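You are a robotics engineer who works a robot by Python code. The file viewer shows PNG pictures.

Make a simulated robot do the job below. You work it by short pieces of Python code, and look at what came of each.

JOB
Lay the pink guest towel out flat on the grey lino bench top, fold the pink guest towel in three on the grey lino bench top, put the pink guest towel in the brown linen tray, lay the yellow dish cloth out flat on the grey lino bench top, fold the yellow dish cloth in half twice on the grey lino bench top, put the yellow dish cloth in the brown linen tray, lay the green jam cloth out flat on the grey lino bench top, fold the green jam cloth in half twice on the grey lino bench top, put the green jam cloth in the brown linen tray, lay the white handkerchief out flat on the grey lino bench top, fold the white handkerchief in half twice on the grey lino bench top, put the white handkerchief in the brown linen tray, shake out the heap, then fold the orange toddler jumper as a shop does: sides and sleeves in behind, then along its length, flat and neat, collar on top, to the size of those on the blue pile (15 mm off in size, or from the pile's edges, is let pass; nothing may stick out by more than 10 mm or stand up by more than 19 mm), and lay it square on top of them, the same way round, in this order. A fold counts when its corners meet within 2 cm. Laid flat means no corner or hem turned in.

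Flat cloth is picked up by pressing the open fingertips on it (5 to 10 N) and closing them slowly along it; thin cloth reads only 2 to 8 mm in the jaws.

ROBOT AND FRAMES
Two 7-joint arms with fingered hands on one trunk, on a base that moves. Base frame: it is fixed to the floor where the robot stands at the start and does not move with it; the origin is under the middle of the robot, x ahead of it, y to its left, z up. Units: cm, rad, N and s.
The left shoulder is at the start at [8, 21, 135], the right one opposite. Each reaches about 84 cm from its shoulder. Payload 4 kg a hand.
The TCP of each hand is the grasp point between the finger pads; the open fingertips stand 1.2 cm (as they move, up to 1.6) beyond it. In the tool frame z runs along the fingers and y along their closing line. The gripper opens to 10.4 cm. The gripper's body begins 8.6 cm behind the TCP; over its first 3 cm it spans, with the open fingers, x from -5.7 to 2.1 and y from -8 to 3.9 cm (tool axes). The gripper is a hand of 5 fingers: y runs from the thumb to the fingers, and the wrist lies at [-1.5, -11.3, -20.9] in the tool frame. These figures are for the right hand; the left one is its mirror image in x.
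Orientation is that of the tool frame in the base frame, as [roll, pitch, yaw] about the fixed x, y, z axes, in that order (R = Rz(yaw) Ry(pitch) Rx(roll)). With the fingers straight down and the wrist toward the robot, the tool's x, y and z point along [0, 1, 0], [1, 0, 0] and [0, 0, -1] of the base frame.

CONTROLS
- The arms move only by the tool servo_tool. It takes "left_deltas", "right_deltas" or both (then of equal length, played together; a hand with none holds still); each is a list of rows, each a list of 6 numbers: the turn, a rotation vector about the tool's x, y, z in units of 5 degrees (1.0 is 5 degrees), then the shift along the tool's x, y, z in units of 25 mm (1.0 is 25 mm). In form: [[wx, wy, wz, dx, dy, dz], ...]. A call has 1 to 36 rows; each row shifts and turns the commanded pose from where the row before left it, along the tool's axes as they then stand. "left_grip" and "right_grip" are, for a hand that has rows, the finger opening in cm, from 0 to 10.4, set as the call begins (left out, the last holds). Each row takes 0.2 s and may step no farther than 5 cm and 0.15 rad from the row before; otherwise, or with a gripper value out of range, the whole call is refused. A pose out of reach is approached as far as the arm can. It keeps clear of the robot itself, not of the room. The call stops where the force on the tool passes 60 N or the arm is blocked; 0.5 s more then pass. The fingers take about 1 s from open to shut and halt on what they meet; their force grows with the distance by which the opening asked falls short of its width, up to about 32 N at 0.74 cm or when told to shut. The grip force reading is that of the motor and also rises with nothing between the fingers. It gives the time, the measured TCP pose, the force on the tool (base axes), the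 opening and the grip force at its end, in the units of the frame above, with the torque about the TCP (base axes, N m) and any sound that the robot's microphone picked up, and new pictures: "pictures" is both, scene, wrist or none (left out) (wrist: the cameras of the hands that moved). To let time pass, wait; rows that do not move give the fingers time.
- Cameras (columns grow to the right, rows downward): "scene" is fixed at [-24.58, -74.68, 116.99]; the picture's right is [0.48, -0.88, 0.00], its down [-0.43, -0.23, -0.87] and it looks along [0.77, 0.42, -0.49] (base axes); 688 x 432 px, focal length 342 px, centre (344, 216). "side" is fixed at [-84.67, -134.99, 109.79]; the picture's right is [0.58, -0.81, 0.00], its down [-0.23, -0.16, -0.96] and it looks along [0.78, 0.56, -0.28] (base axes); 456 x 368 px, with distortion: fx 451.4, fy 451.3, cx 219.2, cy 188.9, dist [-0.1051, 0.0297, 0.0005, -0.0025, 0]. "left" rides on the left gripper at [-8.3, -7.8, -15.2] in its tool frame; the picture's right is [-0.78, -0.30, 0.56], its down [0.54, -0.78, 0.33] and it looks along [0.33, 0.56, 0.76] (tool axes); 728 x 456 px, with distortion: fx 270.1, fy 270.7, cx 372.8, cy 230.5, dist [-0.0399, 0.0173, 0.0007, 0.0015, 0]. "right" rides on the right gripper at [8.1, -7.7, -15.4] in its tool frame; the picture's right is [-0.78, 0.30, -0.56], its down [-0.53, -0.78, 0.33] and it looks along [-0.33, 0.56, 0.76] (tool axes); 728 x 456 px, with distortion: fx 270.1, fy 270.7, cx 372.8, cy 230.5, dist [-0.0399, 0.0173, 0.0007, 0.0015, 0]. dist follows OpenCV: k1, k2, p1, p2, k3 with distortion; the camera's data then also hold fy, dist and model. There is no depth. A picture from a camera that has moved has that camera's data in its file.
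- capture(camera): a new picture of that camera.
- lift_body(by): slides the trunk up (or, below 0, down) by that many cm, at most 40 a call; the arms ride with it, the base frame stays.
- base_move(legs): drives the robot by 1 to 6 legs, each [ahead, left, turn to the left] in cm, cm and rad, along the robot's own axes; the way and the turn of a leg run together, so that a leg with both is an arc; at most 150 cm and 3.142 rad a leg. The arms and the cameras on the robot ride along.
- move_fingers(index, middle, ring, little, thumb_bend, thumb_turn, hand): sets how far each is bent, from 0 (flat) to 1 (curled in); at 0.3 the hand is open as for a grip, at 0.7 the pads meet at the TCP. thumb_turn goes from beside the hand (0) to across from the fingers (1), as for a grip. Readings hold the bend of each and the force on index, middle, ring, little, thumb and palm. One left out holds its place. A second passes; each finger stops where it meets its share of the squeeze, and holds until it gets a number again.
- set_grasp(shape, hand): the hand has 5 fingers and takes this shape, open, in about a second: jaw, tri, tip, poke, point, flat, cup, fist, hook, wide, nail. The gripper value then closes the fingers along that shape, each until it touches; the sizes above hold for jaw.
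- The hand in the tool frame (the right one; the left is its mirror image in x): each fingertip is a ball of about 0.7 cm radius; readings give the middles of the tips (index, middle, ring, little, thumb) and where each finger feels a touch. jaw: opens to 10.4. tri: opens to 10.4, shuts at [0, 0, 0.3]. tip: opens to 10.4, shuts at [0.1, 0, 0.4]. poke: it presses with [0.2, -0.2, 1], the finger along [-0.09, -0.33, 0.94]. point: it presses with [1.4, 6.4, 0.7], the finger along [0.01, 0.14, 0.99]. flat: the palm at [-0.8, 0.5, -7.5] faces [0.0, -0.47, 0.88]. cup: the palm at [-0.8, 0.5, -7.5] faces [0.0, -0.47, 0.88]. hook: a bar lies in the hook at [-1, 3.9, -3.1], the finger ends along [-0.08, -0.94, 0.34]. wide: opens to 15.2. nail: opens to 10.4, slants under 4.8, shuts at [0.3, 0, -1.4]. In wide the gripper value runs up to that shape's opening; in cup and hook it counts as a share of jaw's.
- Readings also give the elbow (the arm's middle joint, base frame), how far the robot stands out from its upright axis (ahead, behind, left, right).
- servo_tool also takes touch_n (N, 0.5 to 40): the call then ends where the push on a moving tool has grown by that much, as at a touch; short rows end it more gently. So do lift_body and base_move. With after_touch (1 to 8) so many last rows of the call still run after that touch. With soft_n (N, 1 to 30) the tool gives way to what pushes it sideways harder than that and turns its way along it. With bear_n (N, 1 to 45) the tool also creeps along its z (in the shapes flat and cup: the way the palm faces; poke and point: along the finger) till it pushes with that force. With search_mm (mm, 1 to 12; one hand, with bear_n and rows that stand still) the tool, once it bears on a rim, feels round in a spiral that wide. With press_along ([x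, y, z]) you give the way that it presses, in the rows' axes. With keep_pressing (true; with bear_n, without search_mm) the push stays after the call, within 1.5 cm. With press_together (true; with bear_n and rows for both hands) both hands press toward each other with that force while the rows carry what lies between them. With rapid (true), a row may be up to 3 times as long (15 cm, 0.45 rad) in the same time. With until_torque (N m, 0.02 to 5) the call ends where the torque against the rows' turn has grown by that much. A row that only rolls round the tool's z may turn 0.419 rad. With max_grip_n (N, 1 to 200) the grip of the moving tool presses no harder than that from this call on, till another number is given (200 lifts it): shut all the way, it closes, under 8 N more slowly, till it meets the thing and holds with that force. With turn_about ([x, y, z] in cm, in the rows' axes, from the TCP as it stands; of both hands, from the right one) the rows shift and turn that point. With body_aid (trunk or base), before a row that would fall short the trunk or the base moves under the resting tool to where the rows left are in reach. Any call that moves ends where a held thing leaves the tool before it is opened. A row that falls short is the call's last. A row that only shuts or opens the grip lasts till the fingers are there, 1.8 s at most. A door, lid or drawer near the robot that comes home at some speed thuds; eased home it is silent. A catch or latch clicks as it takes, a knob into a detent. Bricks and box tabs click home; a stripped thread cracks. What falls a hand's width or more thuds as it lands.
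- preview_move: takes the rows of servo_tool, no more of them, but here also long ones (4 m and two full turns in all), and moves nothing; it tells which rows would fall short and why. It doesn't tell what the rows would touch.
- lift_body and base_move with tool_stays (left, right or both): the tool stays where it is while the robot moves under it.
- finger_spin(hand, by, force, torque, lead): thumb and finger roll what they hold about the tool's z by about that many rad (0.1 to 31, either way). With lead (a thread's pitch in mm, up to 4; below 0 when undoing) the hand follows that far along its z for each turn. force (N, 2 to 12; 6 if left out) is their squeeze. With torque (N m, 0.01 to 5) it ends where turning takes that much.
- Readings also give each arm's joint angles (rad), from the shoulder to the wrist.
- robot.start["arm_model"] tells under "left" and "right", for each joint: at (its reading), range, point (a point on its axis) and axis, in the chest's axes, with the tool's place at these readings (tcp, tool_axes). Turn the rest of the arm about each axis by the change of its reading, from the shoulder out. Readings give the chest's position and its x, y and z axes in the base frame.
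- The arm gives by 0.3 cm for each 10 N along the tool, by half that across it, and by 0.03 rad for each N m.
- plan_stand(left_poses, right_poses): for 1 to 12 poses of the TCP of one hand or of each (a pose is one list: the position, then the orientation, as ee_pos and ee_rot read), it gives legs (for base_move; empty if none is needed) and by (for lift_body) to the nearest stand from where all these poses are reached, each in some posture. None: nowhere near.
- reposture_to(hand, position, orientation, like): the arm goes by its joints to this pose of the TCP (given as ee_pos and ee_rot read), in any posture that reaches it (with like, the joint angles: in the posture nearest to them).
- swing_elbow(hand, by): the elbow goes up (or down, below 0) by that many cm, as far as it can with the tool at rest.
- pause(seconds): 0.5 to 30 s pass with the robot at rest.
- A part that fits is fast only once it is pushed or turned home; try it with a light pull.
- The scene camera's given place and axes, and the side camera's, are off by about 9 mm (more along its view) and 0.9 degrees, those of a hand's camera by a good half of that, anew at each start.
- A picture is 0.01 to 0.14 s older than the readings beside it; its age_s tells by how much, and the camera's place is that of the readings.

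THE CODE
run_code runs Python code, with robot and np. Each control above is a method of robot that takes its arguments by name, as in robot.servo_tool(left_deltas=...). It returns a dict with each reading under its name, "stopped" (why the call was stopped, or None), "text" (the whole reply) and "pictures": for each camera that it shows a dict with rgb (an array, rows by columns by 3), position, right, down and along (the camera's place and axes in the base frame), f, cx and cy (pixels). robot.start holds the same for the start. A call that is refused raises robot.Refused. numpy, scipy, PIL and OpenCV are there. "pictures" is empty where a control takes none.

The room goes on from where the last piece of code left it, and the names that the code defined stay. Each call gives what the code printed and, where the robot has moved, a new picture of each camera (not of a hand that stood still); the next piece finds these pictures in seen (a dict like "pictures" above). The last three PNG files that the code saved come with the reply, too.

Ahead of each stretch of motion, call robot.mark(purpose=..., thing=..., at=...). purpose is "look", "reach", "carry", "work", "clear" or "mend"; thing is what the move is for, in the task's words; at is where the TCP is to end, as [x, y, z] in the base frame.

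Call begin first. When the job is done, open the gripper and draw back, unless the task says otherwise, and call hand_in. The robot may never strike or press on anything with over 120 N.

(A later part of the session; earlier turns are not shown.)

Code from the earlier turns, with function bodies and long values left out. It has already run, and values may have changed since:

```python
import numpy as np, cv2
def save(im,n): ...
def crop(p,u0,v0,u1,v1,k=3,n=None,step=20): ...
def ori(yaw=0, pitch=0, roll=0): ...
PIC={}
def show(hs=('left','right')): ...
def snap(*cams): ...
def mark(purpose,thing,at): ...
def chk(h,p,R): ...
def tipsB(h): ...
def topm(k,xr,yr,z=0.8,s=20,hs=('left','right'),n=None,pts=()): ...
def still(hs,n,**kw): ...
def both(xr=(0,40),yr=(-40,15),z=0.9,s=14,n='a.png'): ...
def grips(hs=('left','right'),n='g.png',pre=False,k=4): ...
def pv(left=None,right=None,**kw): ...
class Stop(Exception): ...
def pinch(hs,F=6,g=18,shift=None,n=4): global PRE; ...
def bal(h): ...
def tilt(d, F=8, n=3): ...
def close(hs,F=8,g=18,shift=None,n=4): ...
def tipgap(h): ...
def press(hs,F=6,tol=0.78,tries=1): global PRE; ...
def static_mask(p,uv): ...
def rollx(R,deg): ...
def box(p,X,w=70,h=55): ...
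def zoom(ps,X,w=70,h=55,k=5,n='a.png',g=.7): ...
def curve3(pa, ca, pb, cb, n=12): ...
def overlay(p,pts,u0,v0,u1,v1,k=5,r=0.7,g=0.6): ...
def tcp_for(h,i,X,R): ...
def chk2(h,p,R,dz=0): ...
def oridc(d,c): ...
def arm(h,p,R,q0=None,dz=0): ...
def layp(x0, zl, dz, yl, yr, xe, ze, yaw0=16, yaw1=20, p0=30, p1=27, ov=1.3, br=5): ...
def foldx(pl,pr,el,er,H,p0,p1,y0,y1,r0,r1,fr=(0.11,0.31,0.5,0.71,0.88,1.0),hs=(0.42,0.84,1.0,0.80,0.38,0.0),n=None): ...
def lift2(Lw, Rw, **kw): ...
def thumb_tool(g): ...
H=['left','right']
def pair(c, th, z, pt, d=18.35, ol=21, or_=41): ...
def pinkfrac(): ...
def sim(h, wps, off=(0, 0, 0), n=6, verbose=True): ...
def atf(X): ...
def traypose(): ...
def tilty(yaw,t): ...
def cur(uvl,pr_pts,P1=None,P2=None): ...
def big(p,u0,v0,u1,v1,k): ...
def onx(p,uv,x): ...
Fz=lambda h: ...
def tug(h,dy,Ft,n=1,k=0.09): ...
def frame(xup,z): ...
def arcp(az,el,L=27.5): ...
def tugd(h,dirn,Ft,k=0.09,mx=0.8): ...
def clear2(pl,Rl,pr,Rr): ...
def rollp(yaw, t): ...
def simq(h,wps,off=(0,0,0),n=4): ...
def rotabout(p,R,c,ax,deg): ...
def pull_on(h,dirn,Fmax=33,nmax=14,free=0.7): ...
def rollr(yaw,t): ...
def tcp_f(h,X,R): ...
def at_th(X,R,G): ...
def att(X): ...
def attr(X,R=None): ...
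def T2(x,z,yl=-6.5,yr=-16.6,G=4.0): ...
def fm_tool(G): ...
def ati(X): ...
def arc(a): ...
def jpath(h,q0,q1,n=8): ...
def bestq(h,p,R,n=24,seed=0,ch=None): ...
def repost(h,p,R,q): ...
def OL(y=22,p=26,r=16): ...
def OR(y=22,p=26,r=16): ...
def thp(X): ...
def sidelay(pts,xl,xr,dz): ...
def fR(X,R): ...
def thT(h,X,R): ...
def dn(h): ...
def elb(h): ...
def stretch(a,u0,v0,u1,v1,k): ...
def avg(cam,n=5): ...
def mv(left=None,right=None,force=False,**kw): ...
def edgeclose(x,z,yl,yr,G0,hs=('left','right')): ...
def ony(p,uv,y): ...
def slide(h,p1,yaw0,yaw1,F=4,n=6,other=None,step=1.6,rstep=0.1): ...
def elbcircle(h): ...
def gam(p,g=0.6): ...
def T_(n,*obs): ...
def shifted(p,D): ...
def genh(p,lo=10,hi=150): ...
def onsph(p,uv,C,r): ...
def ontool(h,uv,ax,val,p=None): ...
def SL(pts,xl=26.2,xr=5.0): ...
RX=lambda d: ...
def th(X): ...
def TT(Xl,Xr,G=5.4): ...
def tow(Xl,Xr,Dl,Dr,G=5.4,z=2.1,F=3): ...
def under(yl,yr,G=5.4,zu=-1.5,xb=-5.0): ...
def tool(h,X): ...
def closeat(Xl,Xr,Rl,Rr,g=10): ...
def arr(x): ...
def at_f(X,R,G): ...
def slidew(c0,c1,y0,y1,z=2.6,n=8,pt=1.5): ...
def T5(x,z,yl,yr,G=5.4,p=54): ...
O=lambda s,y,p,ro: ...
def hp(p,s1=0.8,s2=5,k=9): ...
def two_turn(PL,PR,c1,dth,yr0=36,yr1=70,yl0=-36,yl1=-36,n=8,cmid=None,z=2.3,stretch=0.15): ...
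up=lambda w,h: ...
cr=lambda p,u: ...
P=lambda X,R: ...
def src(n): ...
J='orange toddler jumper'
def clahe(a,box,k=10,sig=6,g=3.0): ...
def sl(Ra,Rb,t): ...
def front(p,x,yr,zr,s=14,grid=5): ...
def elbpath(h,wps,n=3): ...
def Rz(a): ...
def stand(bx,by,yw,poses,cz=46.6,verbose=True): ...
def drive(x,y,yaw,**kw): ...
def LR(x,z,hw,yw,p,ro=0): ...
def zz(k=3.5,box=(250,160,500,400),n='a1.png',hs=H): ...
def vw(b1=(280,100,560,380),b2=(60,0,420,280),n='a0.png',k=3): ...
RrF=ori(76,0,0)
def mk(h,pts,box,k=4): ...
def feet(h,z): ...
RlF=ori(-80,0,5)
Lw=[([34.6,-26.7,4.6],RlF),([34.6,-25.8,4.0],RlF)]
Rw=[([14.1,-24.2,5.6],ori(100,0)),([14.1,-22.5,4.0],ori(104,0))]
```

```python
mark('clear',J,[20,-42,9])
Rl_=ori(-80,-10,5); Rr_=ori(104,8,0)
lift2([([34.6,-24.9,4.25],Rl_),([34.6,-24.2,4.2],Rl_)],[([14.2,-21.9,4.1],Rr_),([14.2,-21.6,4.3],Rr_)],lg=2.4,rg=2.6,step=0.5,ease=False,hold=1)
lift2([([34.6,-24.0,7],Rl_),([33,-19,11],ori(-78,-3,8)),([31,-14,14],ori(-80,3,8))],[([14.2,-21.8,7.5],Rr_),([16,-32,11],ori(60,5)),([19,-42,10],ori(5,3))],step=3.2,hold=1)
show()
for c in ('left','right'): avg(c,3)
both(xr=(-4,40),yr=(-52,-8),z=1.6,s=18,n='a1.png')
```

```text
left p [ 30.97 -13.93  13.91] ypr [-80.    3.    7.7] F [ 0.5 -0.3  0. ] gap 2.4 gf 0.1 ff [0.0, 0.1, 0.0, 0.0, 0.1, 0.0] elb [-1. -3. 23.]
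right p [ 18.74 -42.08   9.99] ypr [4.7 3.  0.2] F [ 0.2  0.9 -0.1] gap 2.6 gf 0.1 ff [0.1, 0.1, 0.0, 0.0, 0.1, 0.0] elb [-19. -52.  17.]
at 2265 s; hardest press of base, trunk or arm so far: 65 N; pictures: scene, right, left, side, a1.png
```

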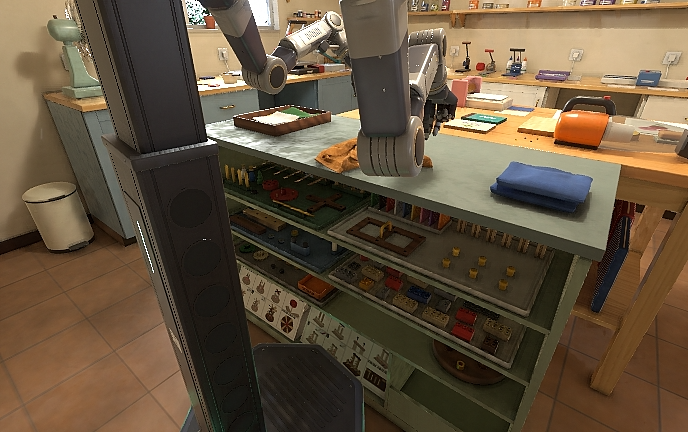

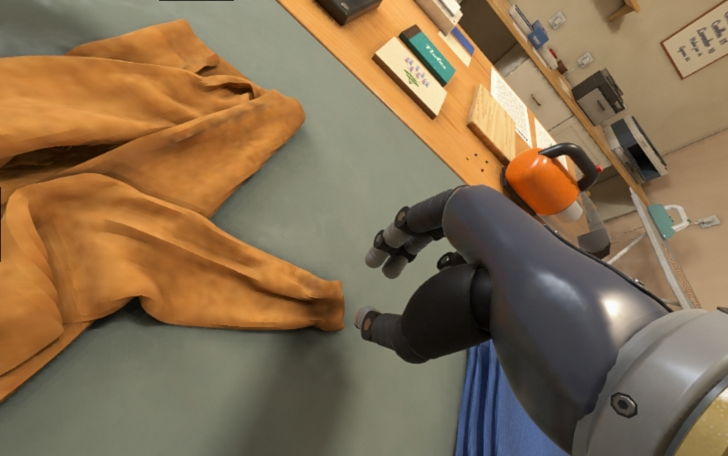

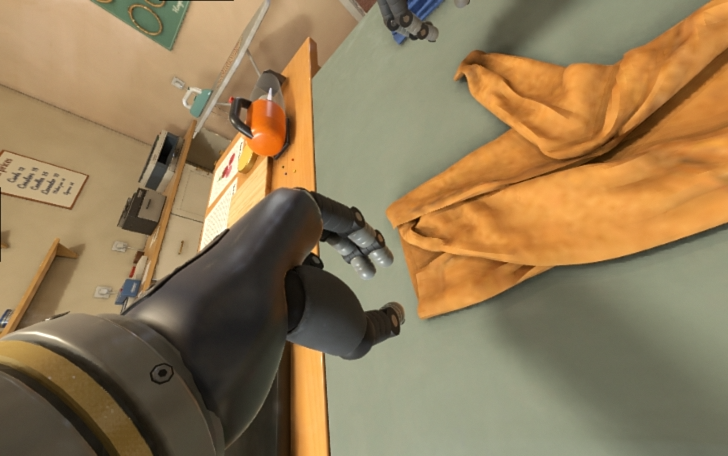

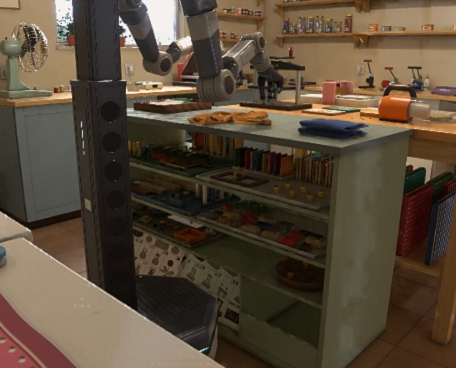

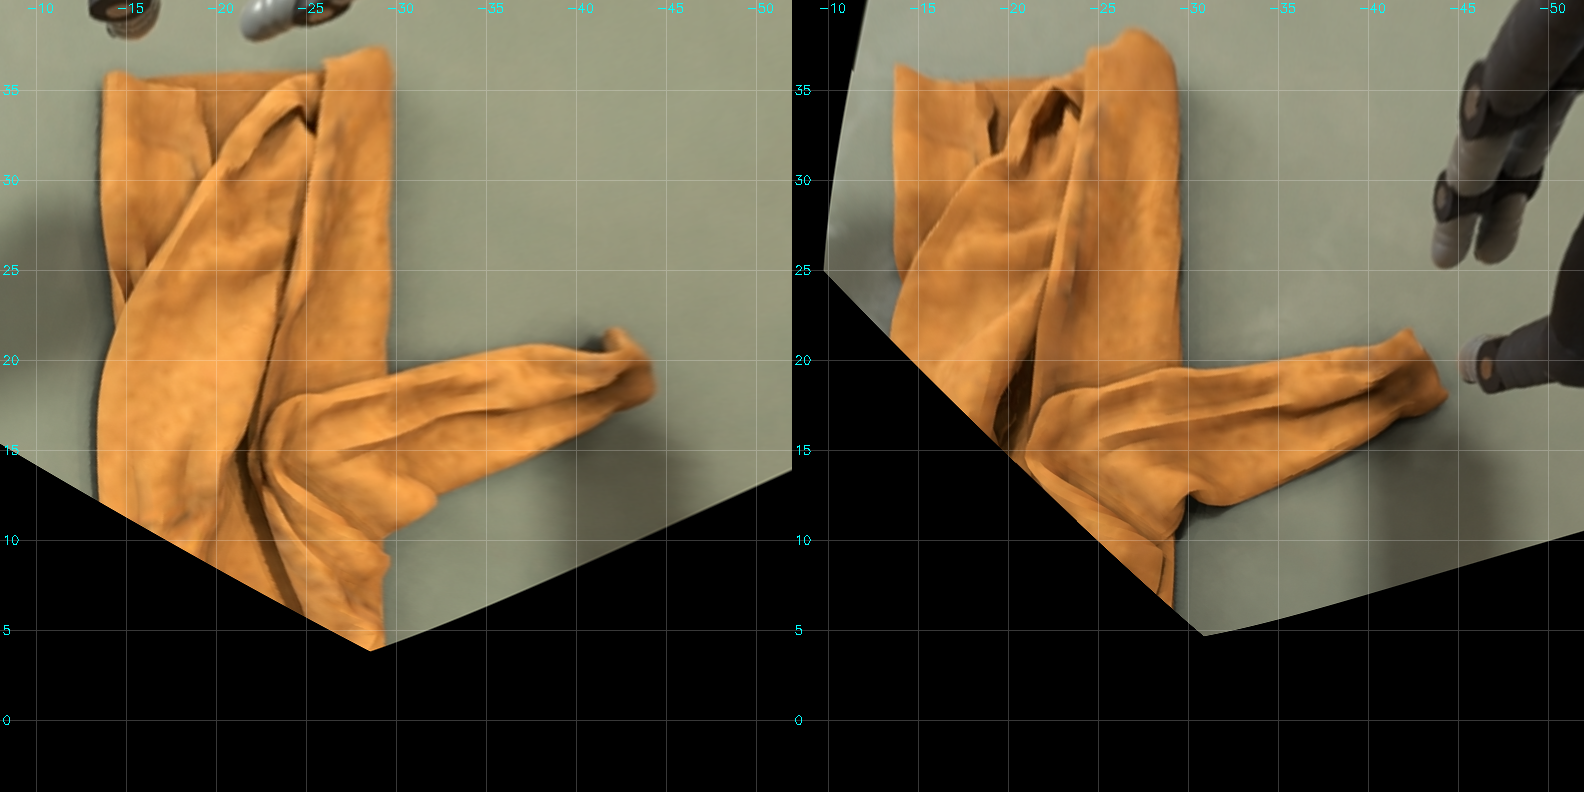

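```python
J_L10,J_R10=PIC['left'],PIC['right']
save(np.hstack([crop(gam(PIC['left'],.75),440,35,520,115,k=10,step=10),crop(gam(PIC['right'],.75),275,260,355,340,k=10,step=10)]),'a0.png')
save(crop(gam(PIC['side'],.7),180,90,290,135,k=12,step=10),'a2.png')
```

```text
at 2265 s; hardest press of base, trunk or arm so far: 65 N; pictures: a0.png, a2.png
```

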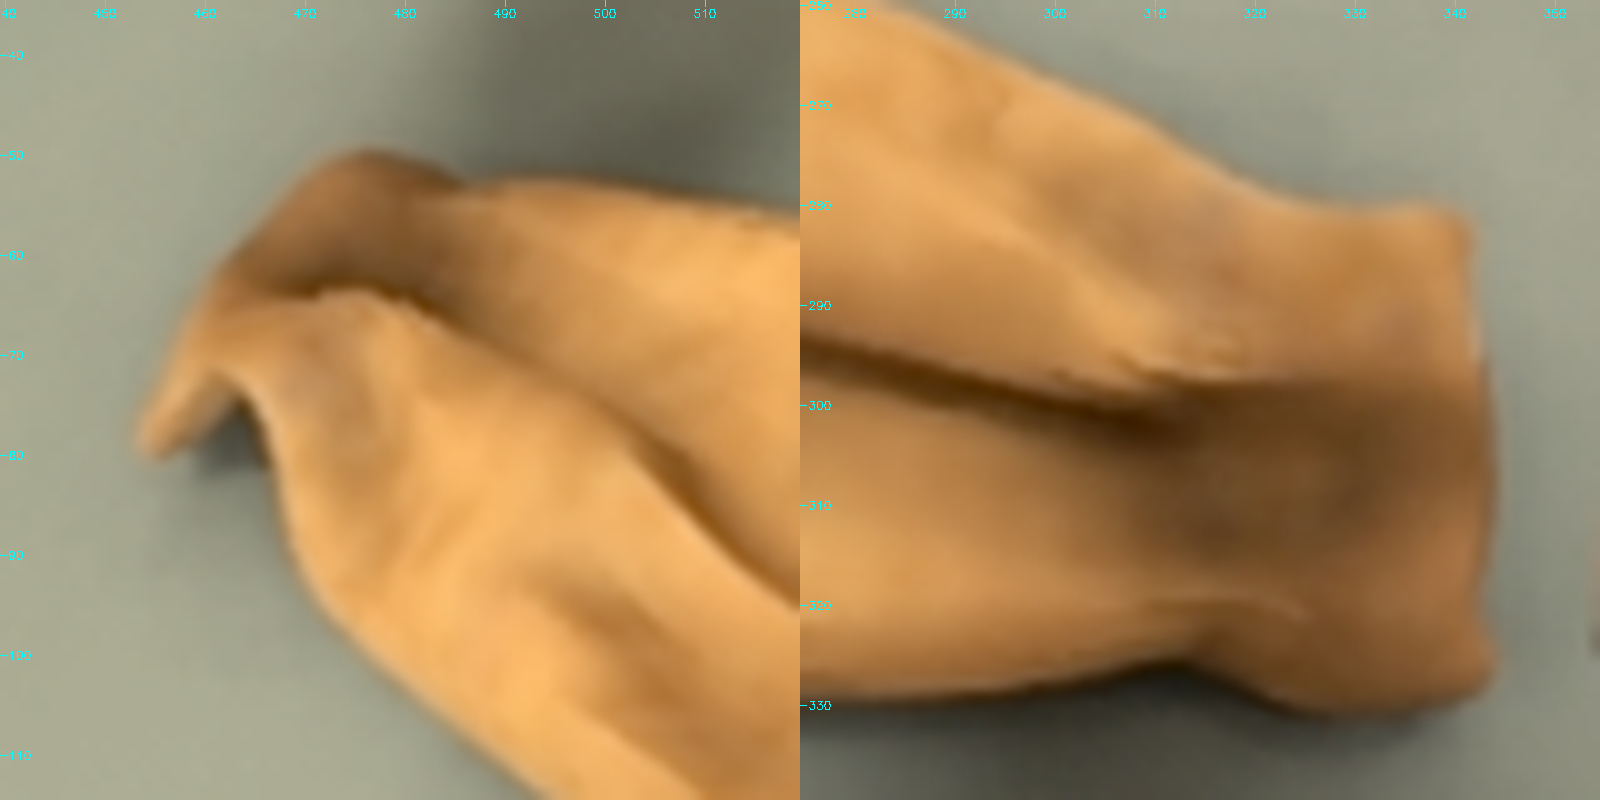

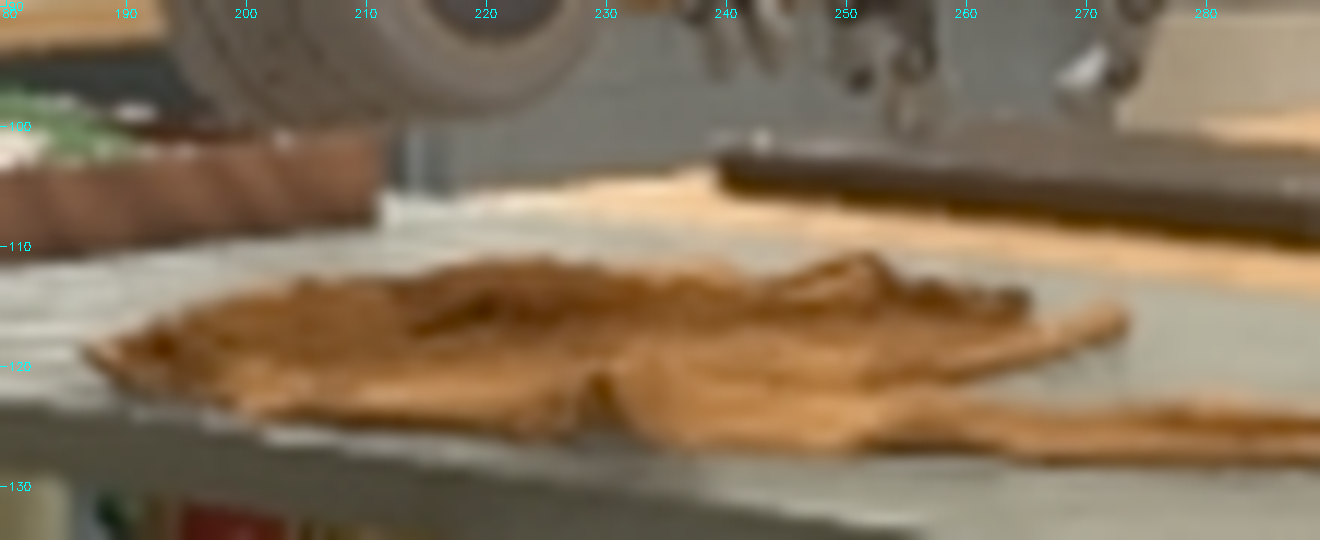

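```python
A=T_('far',(PIC['left'],(454,79)),(PIC['right'],(341,282))); Bc=T_('near',(PIC['left'],(475,50)),(PIC['right'],(343,327)))
Rk=ori(-55,0,0); G=3.2
th=np.array([18.7,-41.4,2.0]); pk=at_th(th,Rk,G); print(pk.round(1))
mark('reach',J,pk)
mv(right=[([19.6,-43,8],ori(-30,2)),(pk+[0,0,2.6],Rk)],left=[([27,-8,15],ori(-82,3,6)),([23,-4,16],ori(-84,3,3))],rg=G,step=2.5)
snap('left','right'); show()
save(mk('right',feet('right',1.4),(250,190,470,410)),'a0.png')
```

```text
far [ 21.8 -42.3   1.5] [0.01, 0.01]
near [ 18.  -44.3   1.5] [0.13, 0.13]
[ 20.  -43.3   2.4]
left p [22.9  -3.89 16.24] ypr [-83.9   3.1   2.9] F [ 0.2 -0.3 -0.2] gap 2.4 gf 0.1 ff [0.0, 0.0, 0.0, 0.0, 0.0, 0.0] elb [-4.  2. 22.]
right p [ 20.05 -43.23   4.88] ypr [-55.4   0.1  -0. ] F [-0.2  0.4  0.6] gap 3.09 gf 0.0 ff [0.0, 0.1, 0.0, 0.0, 0.0, 0.0] elb [-13. -49.  19.]
at 2268 s; hardest press of base, trunk or arm so far: 65 N; pictures: scene, right, left, side, a0.png
```

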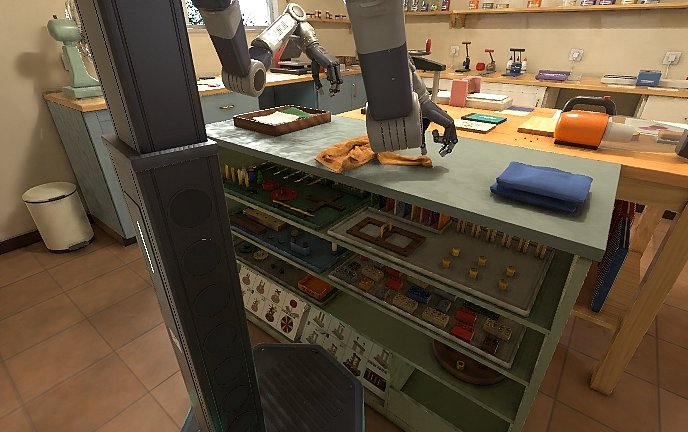

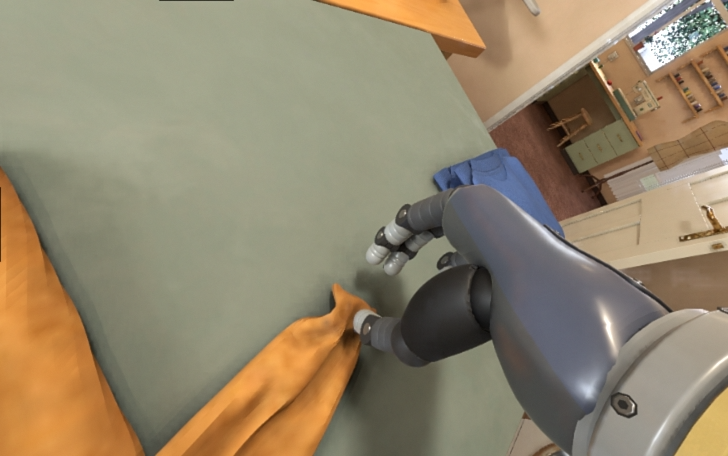

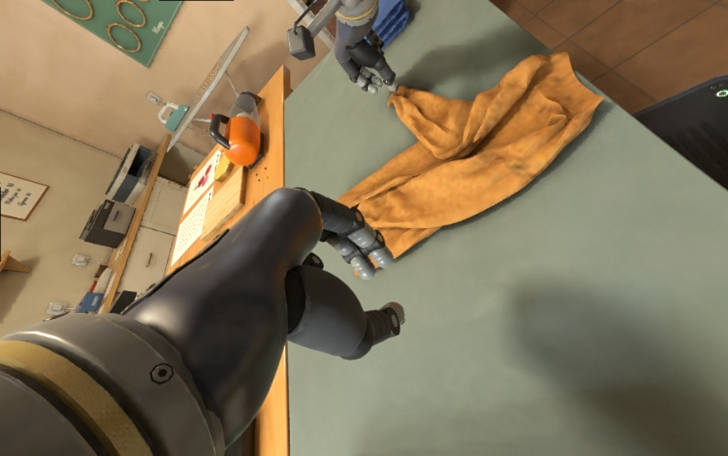

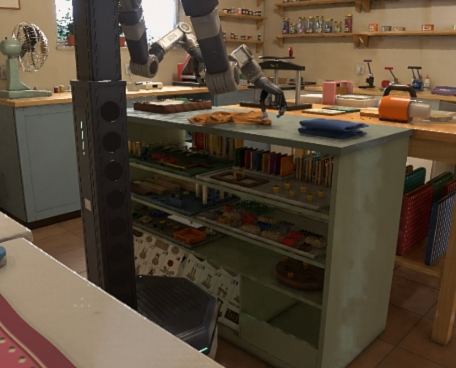

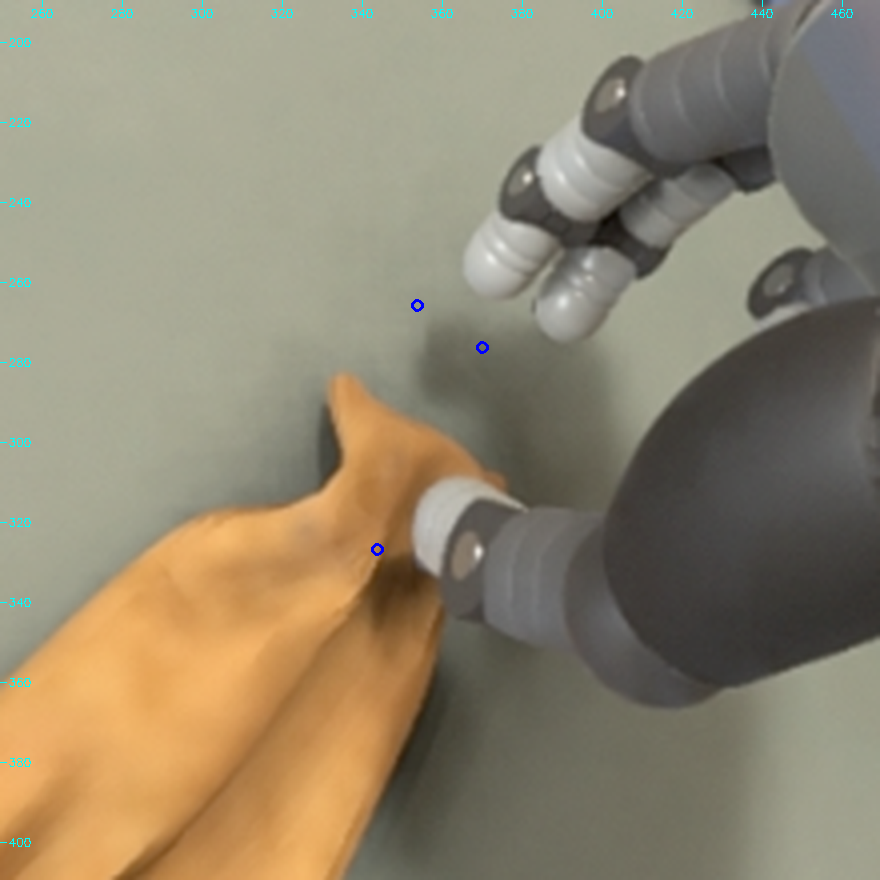

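```python
mv(right=[(pk+[0.1,-0.05,0.05],Rk)],step=1.5)
press(['right'],F=3.5,tries=0)
u=np.array([np.cos(np.radians(-55)),np.sin(np.radians(-55))])
close(['right'],F=3.5,g=11,shift={'right':list(-1.45*u)},n=7)
still(['right'],1,max_grip_n=11)
print(tipgap('right')); snap('left','right')
save(np.hstack([crop(gam(PIC['right'],.75),250,190,470,410,k=4),crop(gam(PIC['left'],.75),340,40,450,150,k=8)]),'a0.png')
```

```text
bal {'right': (2.0, -2.14, -0.67)}
right pressed [ 20.2  -43.31   2.33] [-54.7, 0.1, -0.1]
right mid ([0.94, 1.19], (3.4, -1.33, -0.45)) dt 1.9 now [ 19.45 -42.21   2.45] tipgap [0.94, 1.26] gap 0.0 F [0.8, -0.2, 3.9]
[0.94, 1.26]
at 2273 s; hardest press of base, trunk or arm so far: 65 N; pictures: scene, right, side, a0.png
```

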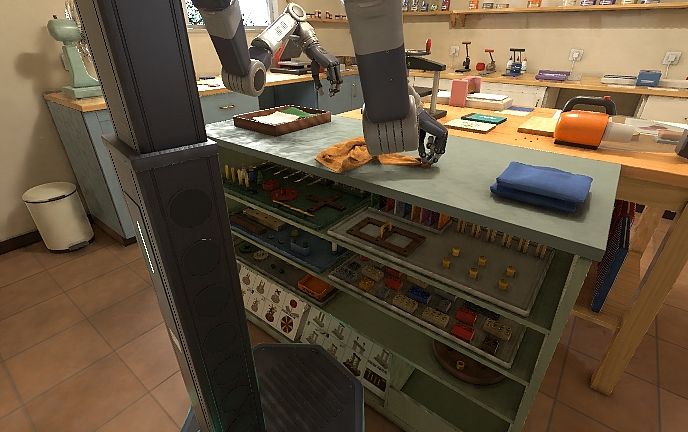

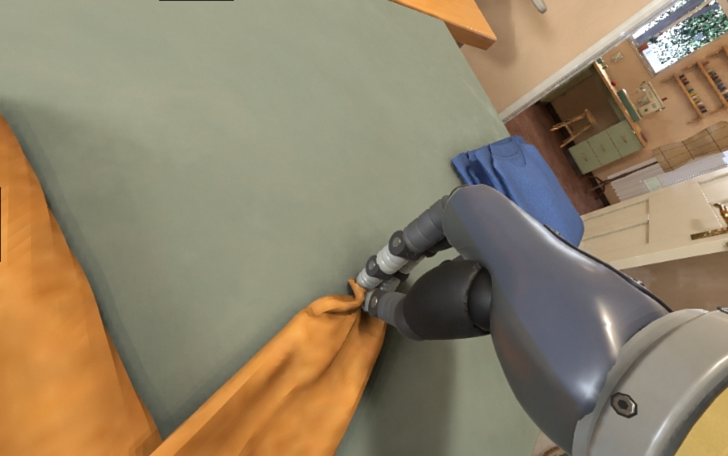

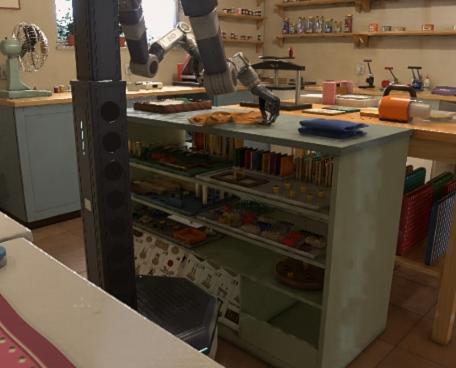

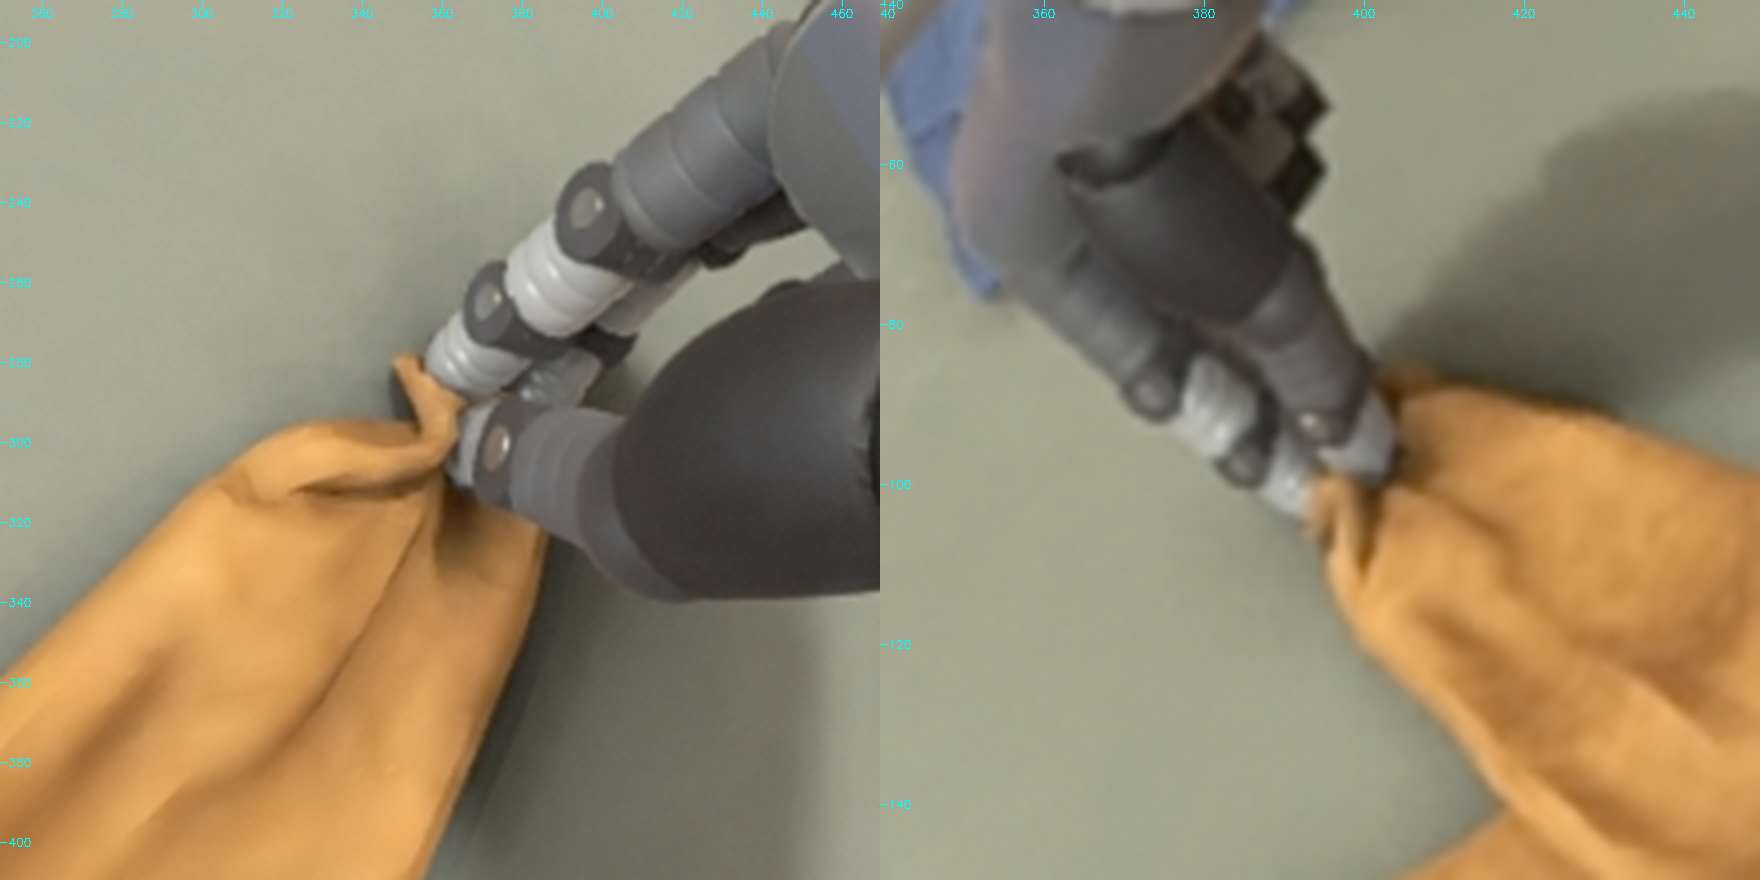

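```python
Rw=[([20.3,-41.6,4.5],ori(-53,0)),([24.3,-39.1,6.8],ori(-45,2)),([30.2,-33.6,8.6],ori(-25,5)),([33,-26.2,9.2],ori(-3,9)),([33,-22,9.2],ori(8,12))]
mark('work',J,[33,-22,9.2])
mv(right=Rw,step=2.2,hold=2)
show(['right']); print(tipgap('right'))
for c in ('left','right','scene'): avg(c,3)
both(xr=(-4,40),yr=(-42,-4),z=2.0,s=18,n='a1.png')
save(crop(gam(PIC['left'],.8),330,30,630,280,k=4),'a0.png')
```

```text
right p [ 32.86 -22.12   9.17] ypr [ 8.  11.7  0.2] F [ 0.3  0.1 -0.1] gap 0.0 gf 10.6 ff [0.0, 0.0, 0.0, 0.0, 0.0, 0.0] elb [ -5. -45.  25.]
[0.94, 1.26]
at 2276 s; hardest press of base, trunk or arm so far: 65 N; pictures: scene, right, side, a1.png, a0.png
```

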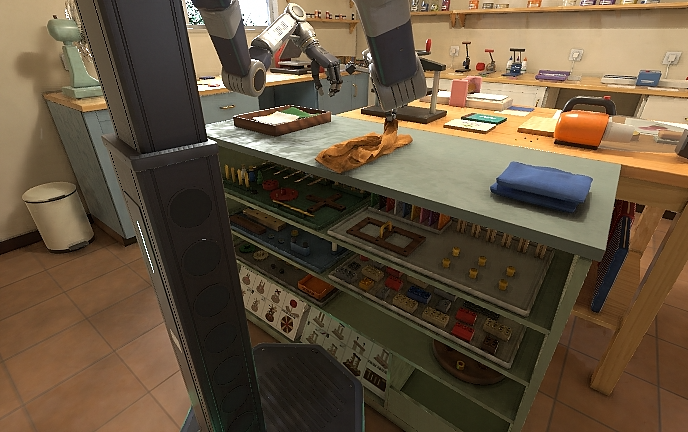

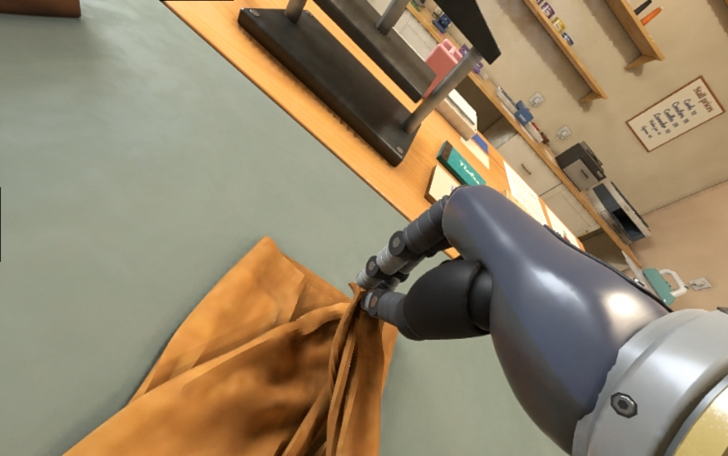

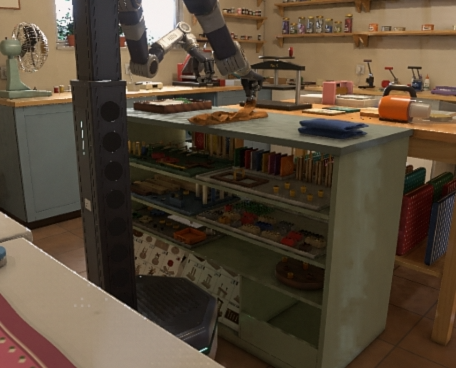

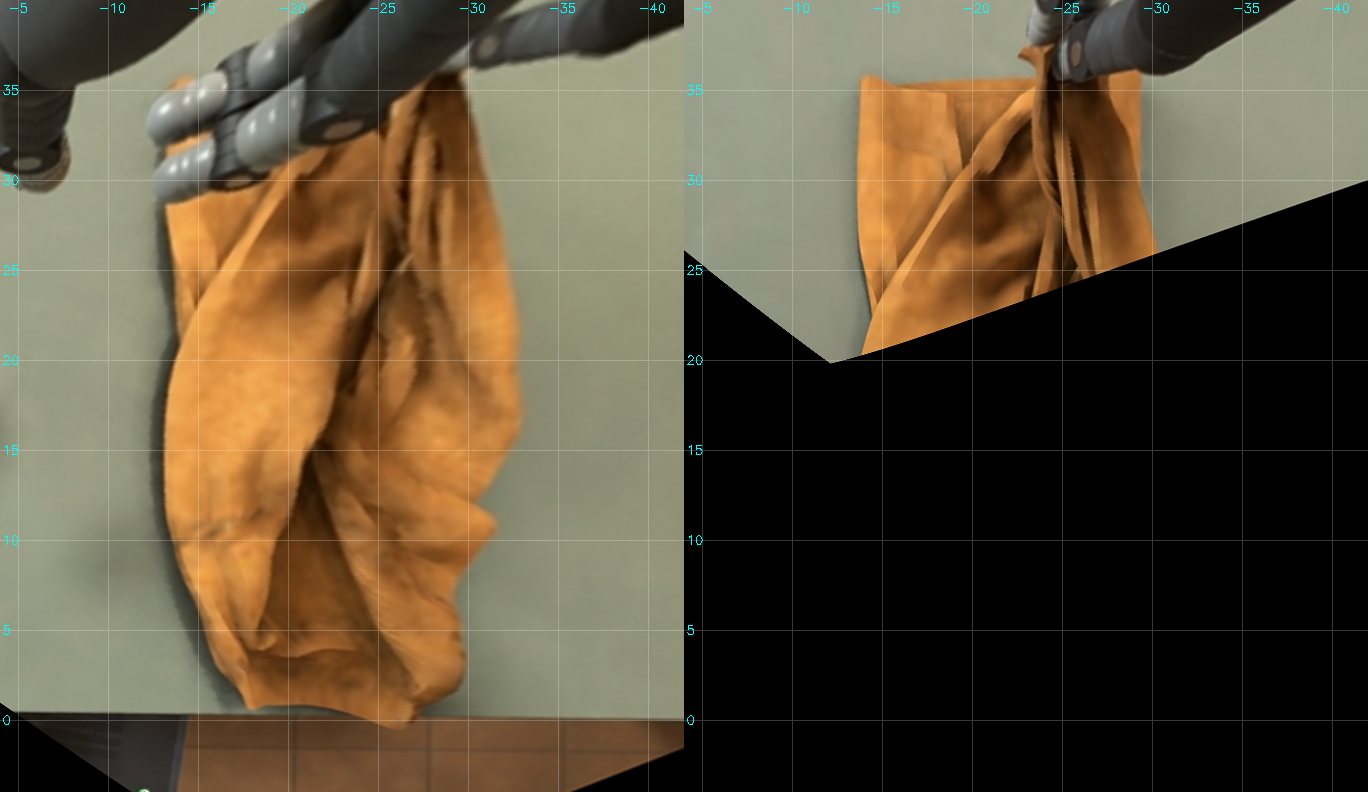

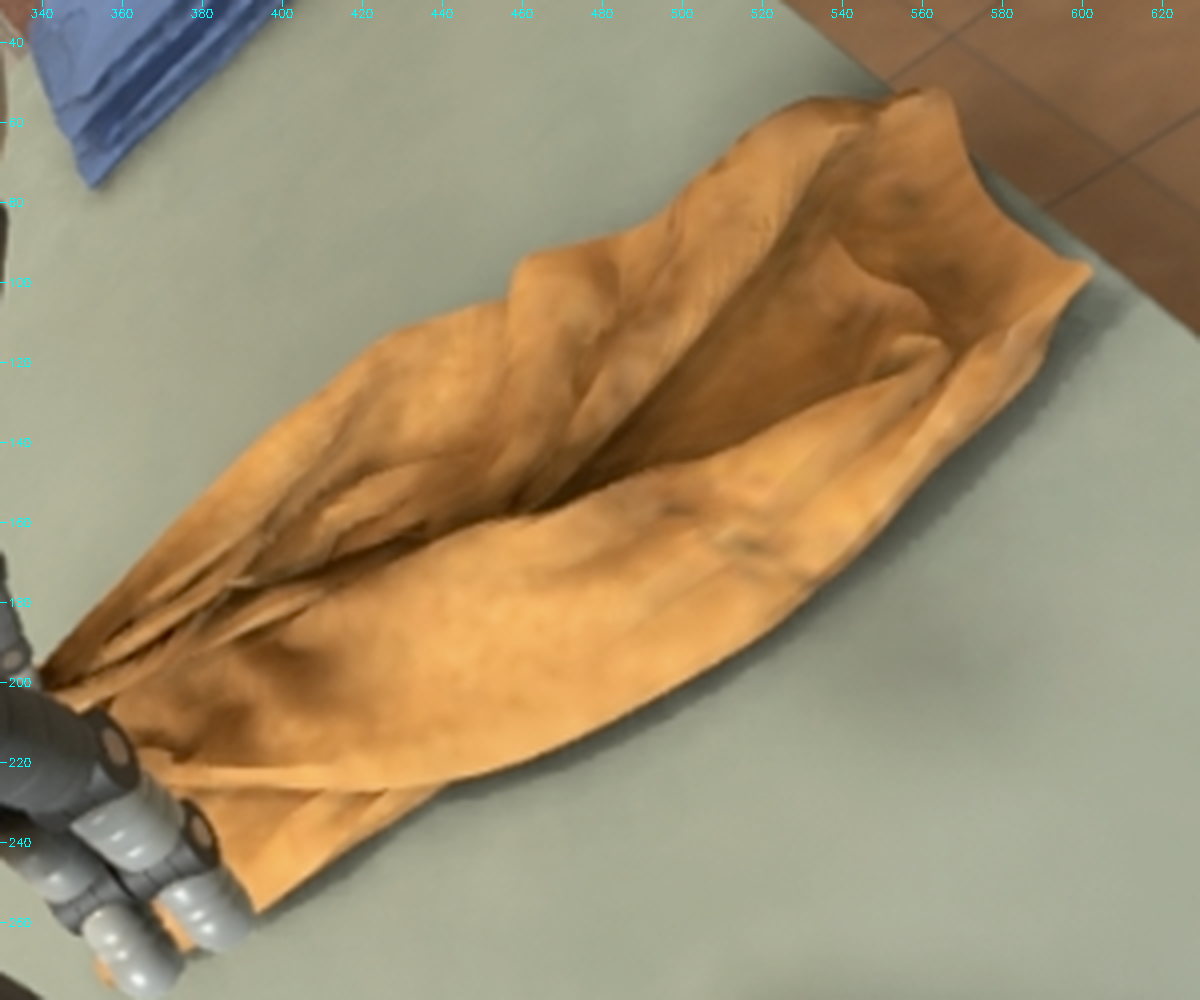

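```python
mark('work',J,[34.8,-17.8,8.5])
mv(right=[([34.8,-17.8,8.5],ori(17,14))],left=[([21,0,16],ori(-86,5,2))],step=1.3,hold=2)
show(['right']); print(tipgap('right'))
for c in ('left','right','scene'): avg(c,3)
both(xr=(-4,40),yr=(-42,-4),z=2.0,s=18,n='a1.png')
save(crop(PIC['scene'],305,110,425,185,k=10),'a2.png')
```

```text
right p [ 34.66 -17.69   8.35] ypr [17.2 14.   0.1] F [ 0.2 -0.7  0. ] gap 0.0 gf 10.7 ff [0.0, 0.0, 0.0, 0.0, 0.0, 0.1] elb [ -4. -43.  28.]
[0.94, 1.26]
at 2279 s; hardest press of base, trunk or arm so far: 65 N; pictures: scene, right, left, side, a1.png, a2.png
```

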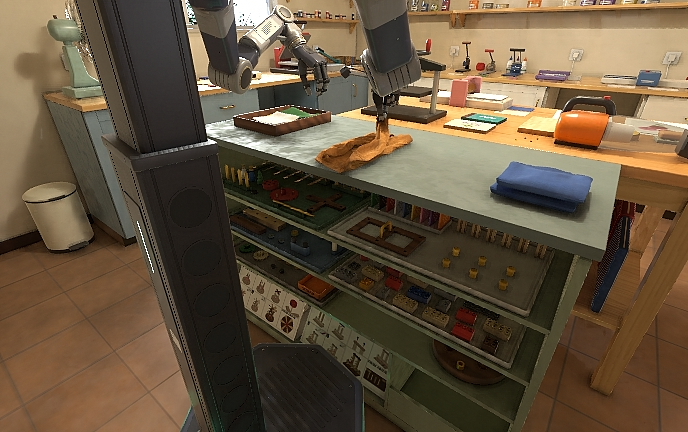

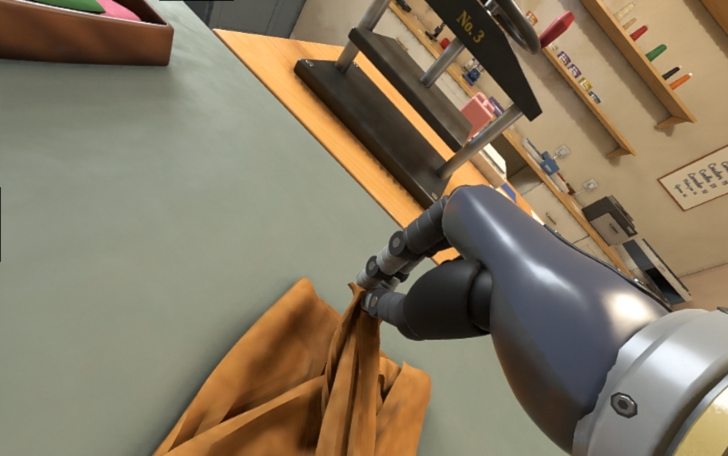

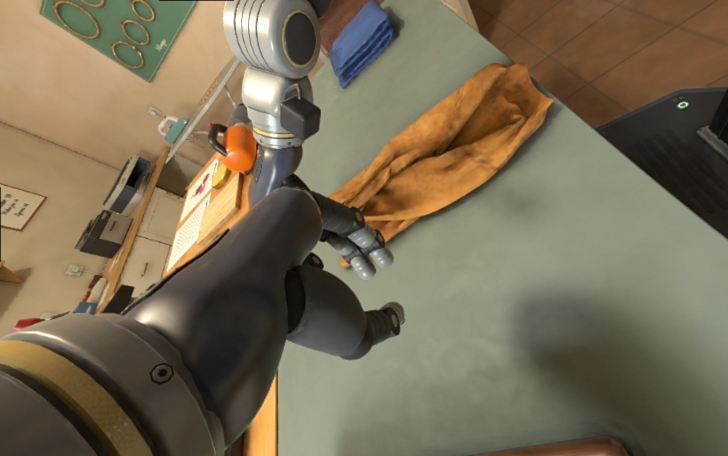

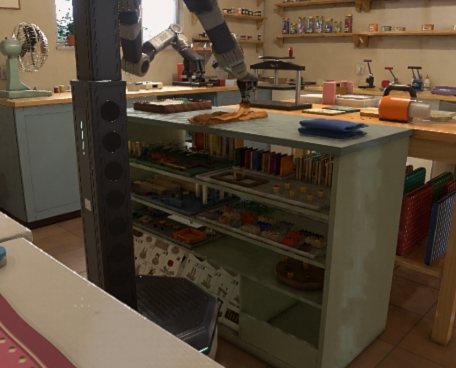

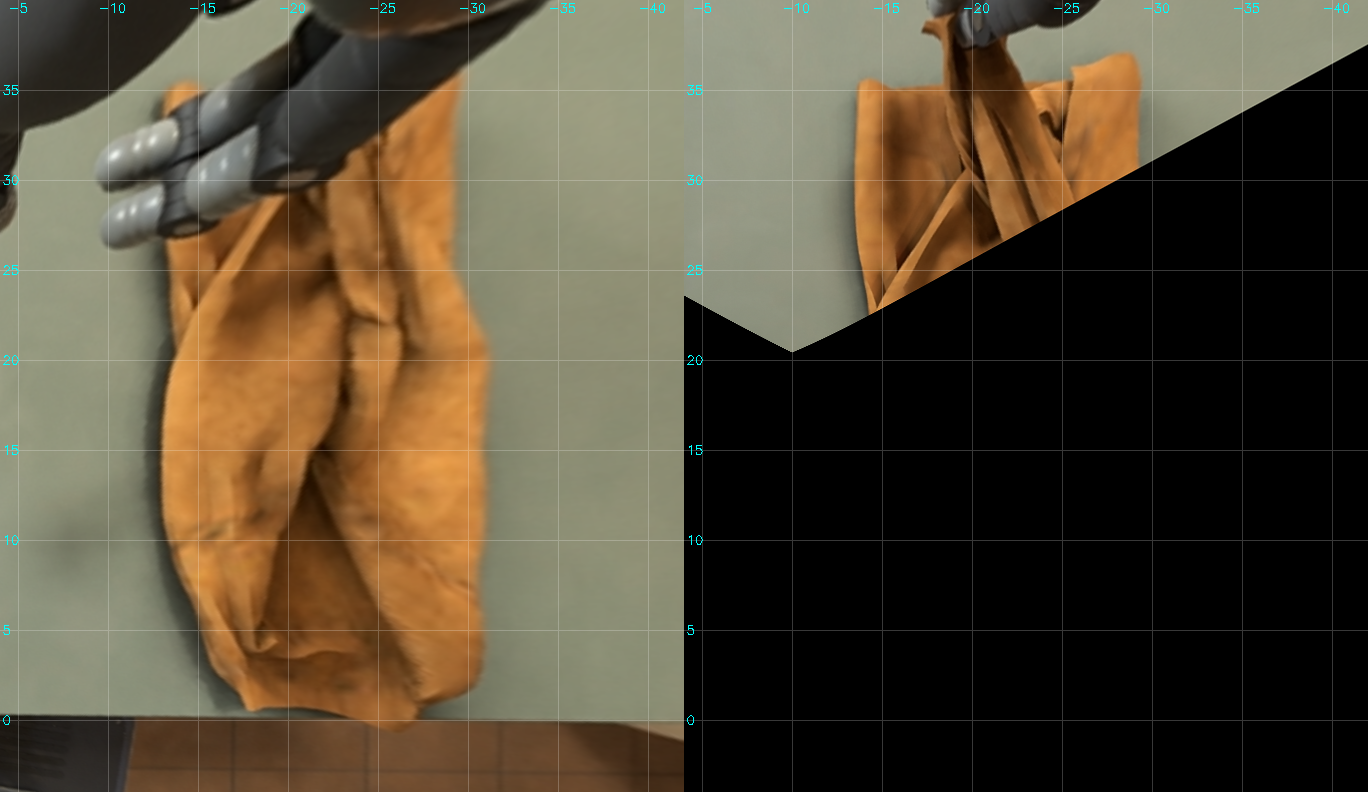

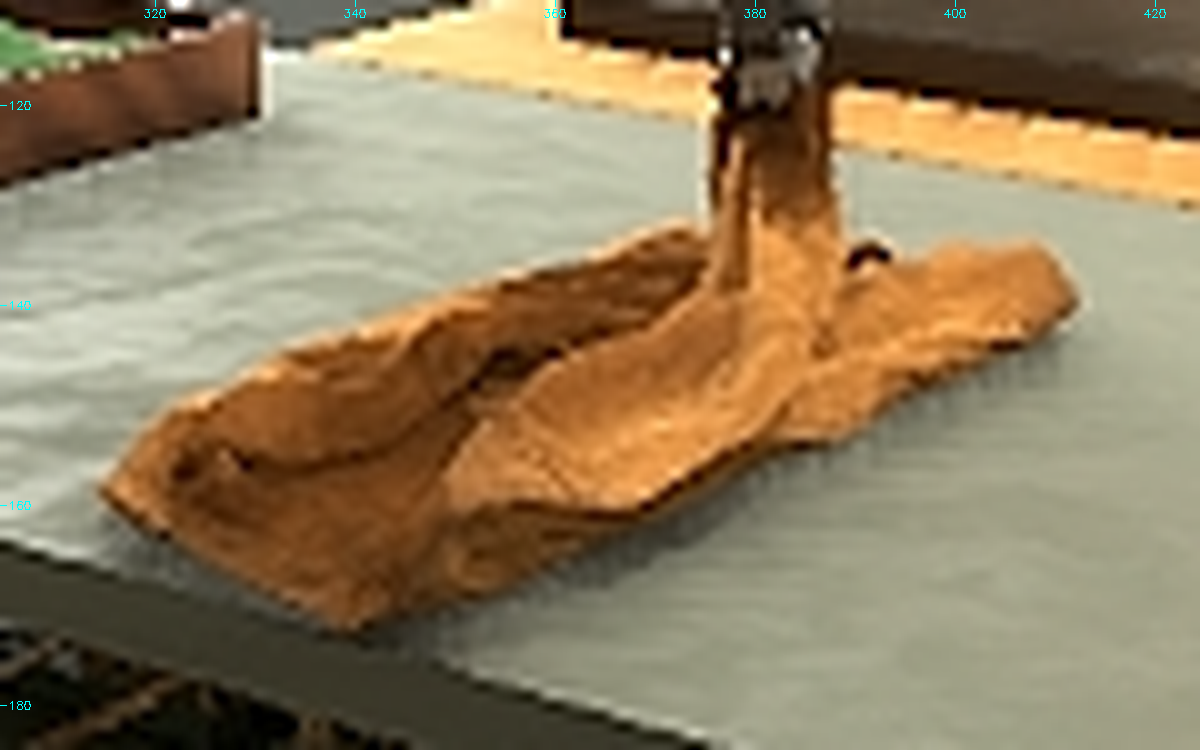

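```python
mv(right=[([35.8,-15.9,7.3],ori(21,14))],step=0.8,hold=2)
show(['right'])
for c in ('left','right','scene'): avg(c,3)
both(xr=(-4,40),yr=(-42,-4),z=2.4,s=18,n='a1.png')
save(crop(PIC['scene'],305,110,425,185,k=10),'a2.png')
```

```text
right p [ 35.92 -15.94   7.42] ypr [20.9 13.8  0. ] F [ 0.4 -0.4 -0.5] gap 0.0 gf 11.5 ff [0.0, 0.0, 0.0, 0.0, 0.1, 0.0] elb [ -3. -40.  30.]
at 2280 s; hardest press of base, trunk or arm so far: 65 N; pictures: scene, right, side, a1.png, a2.png
```

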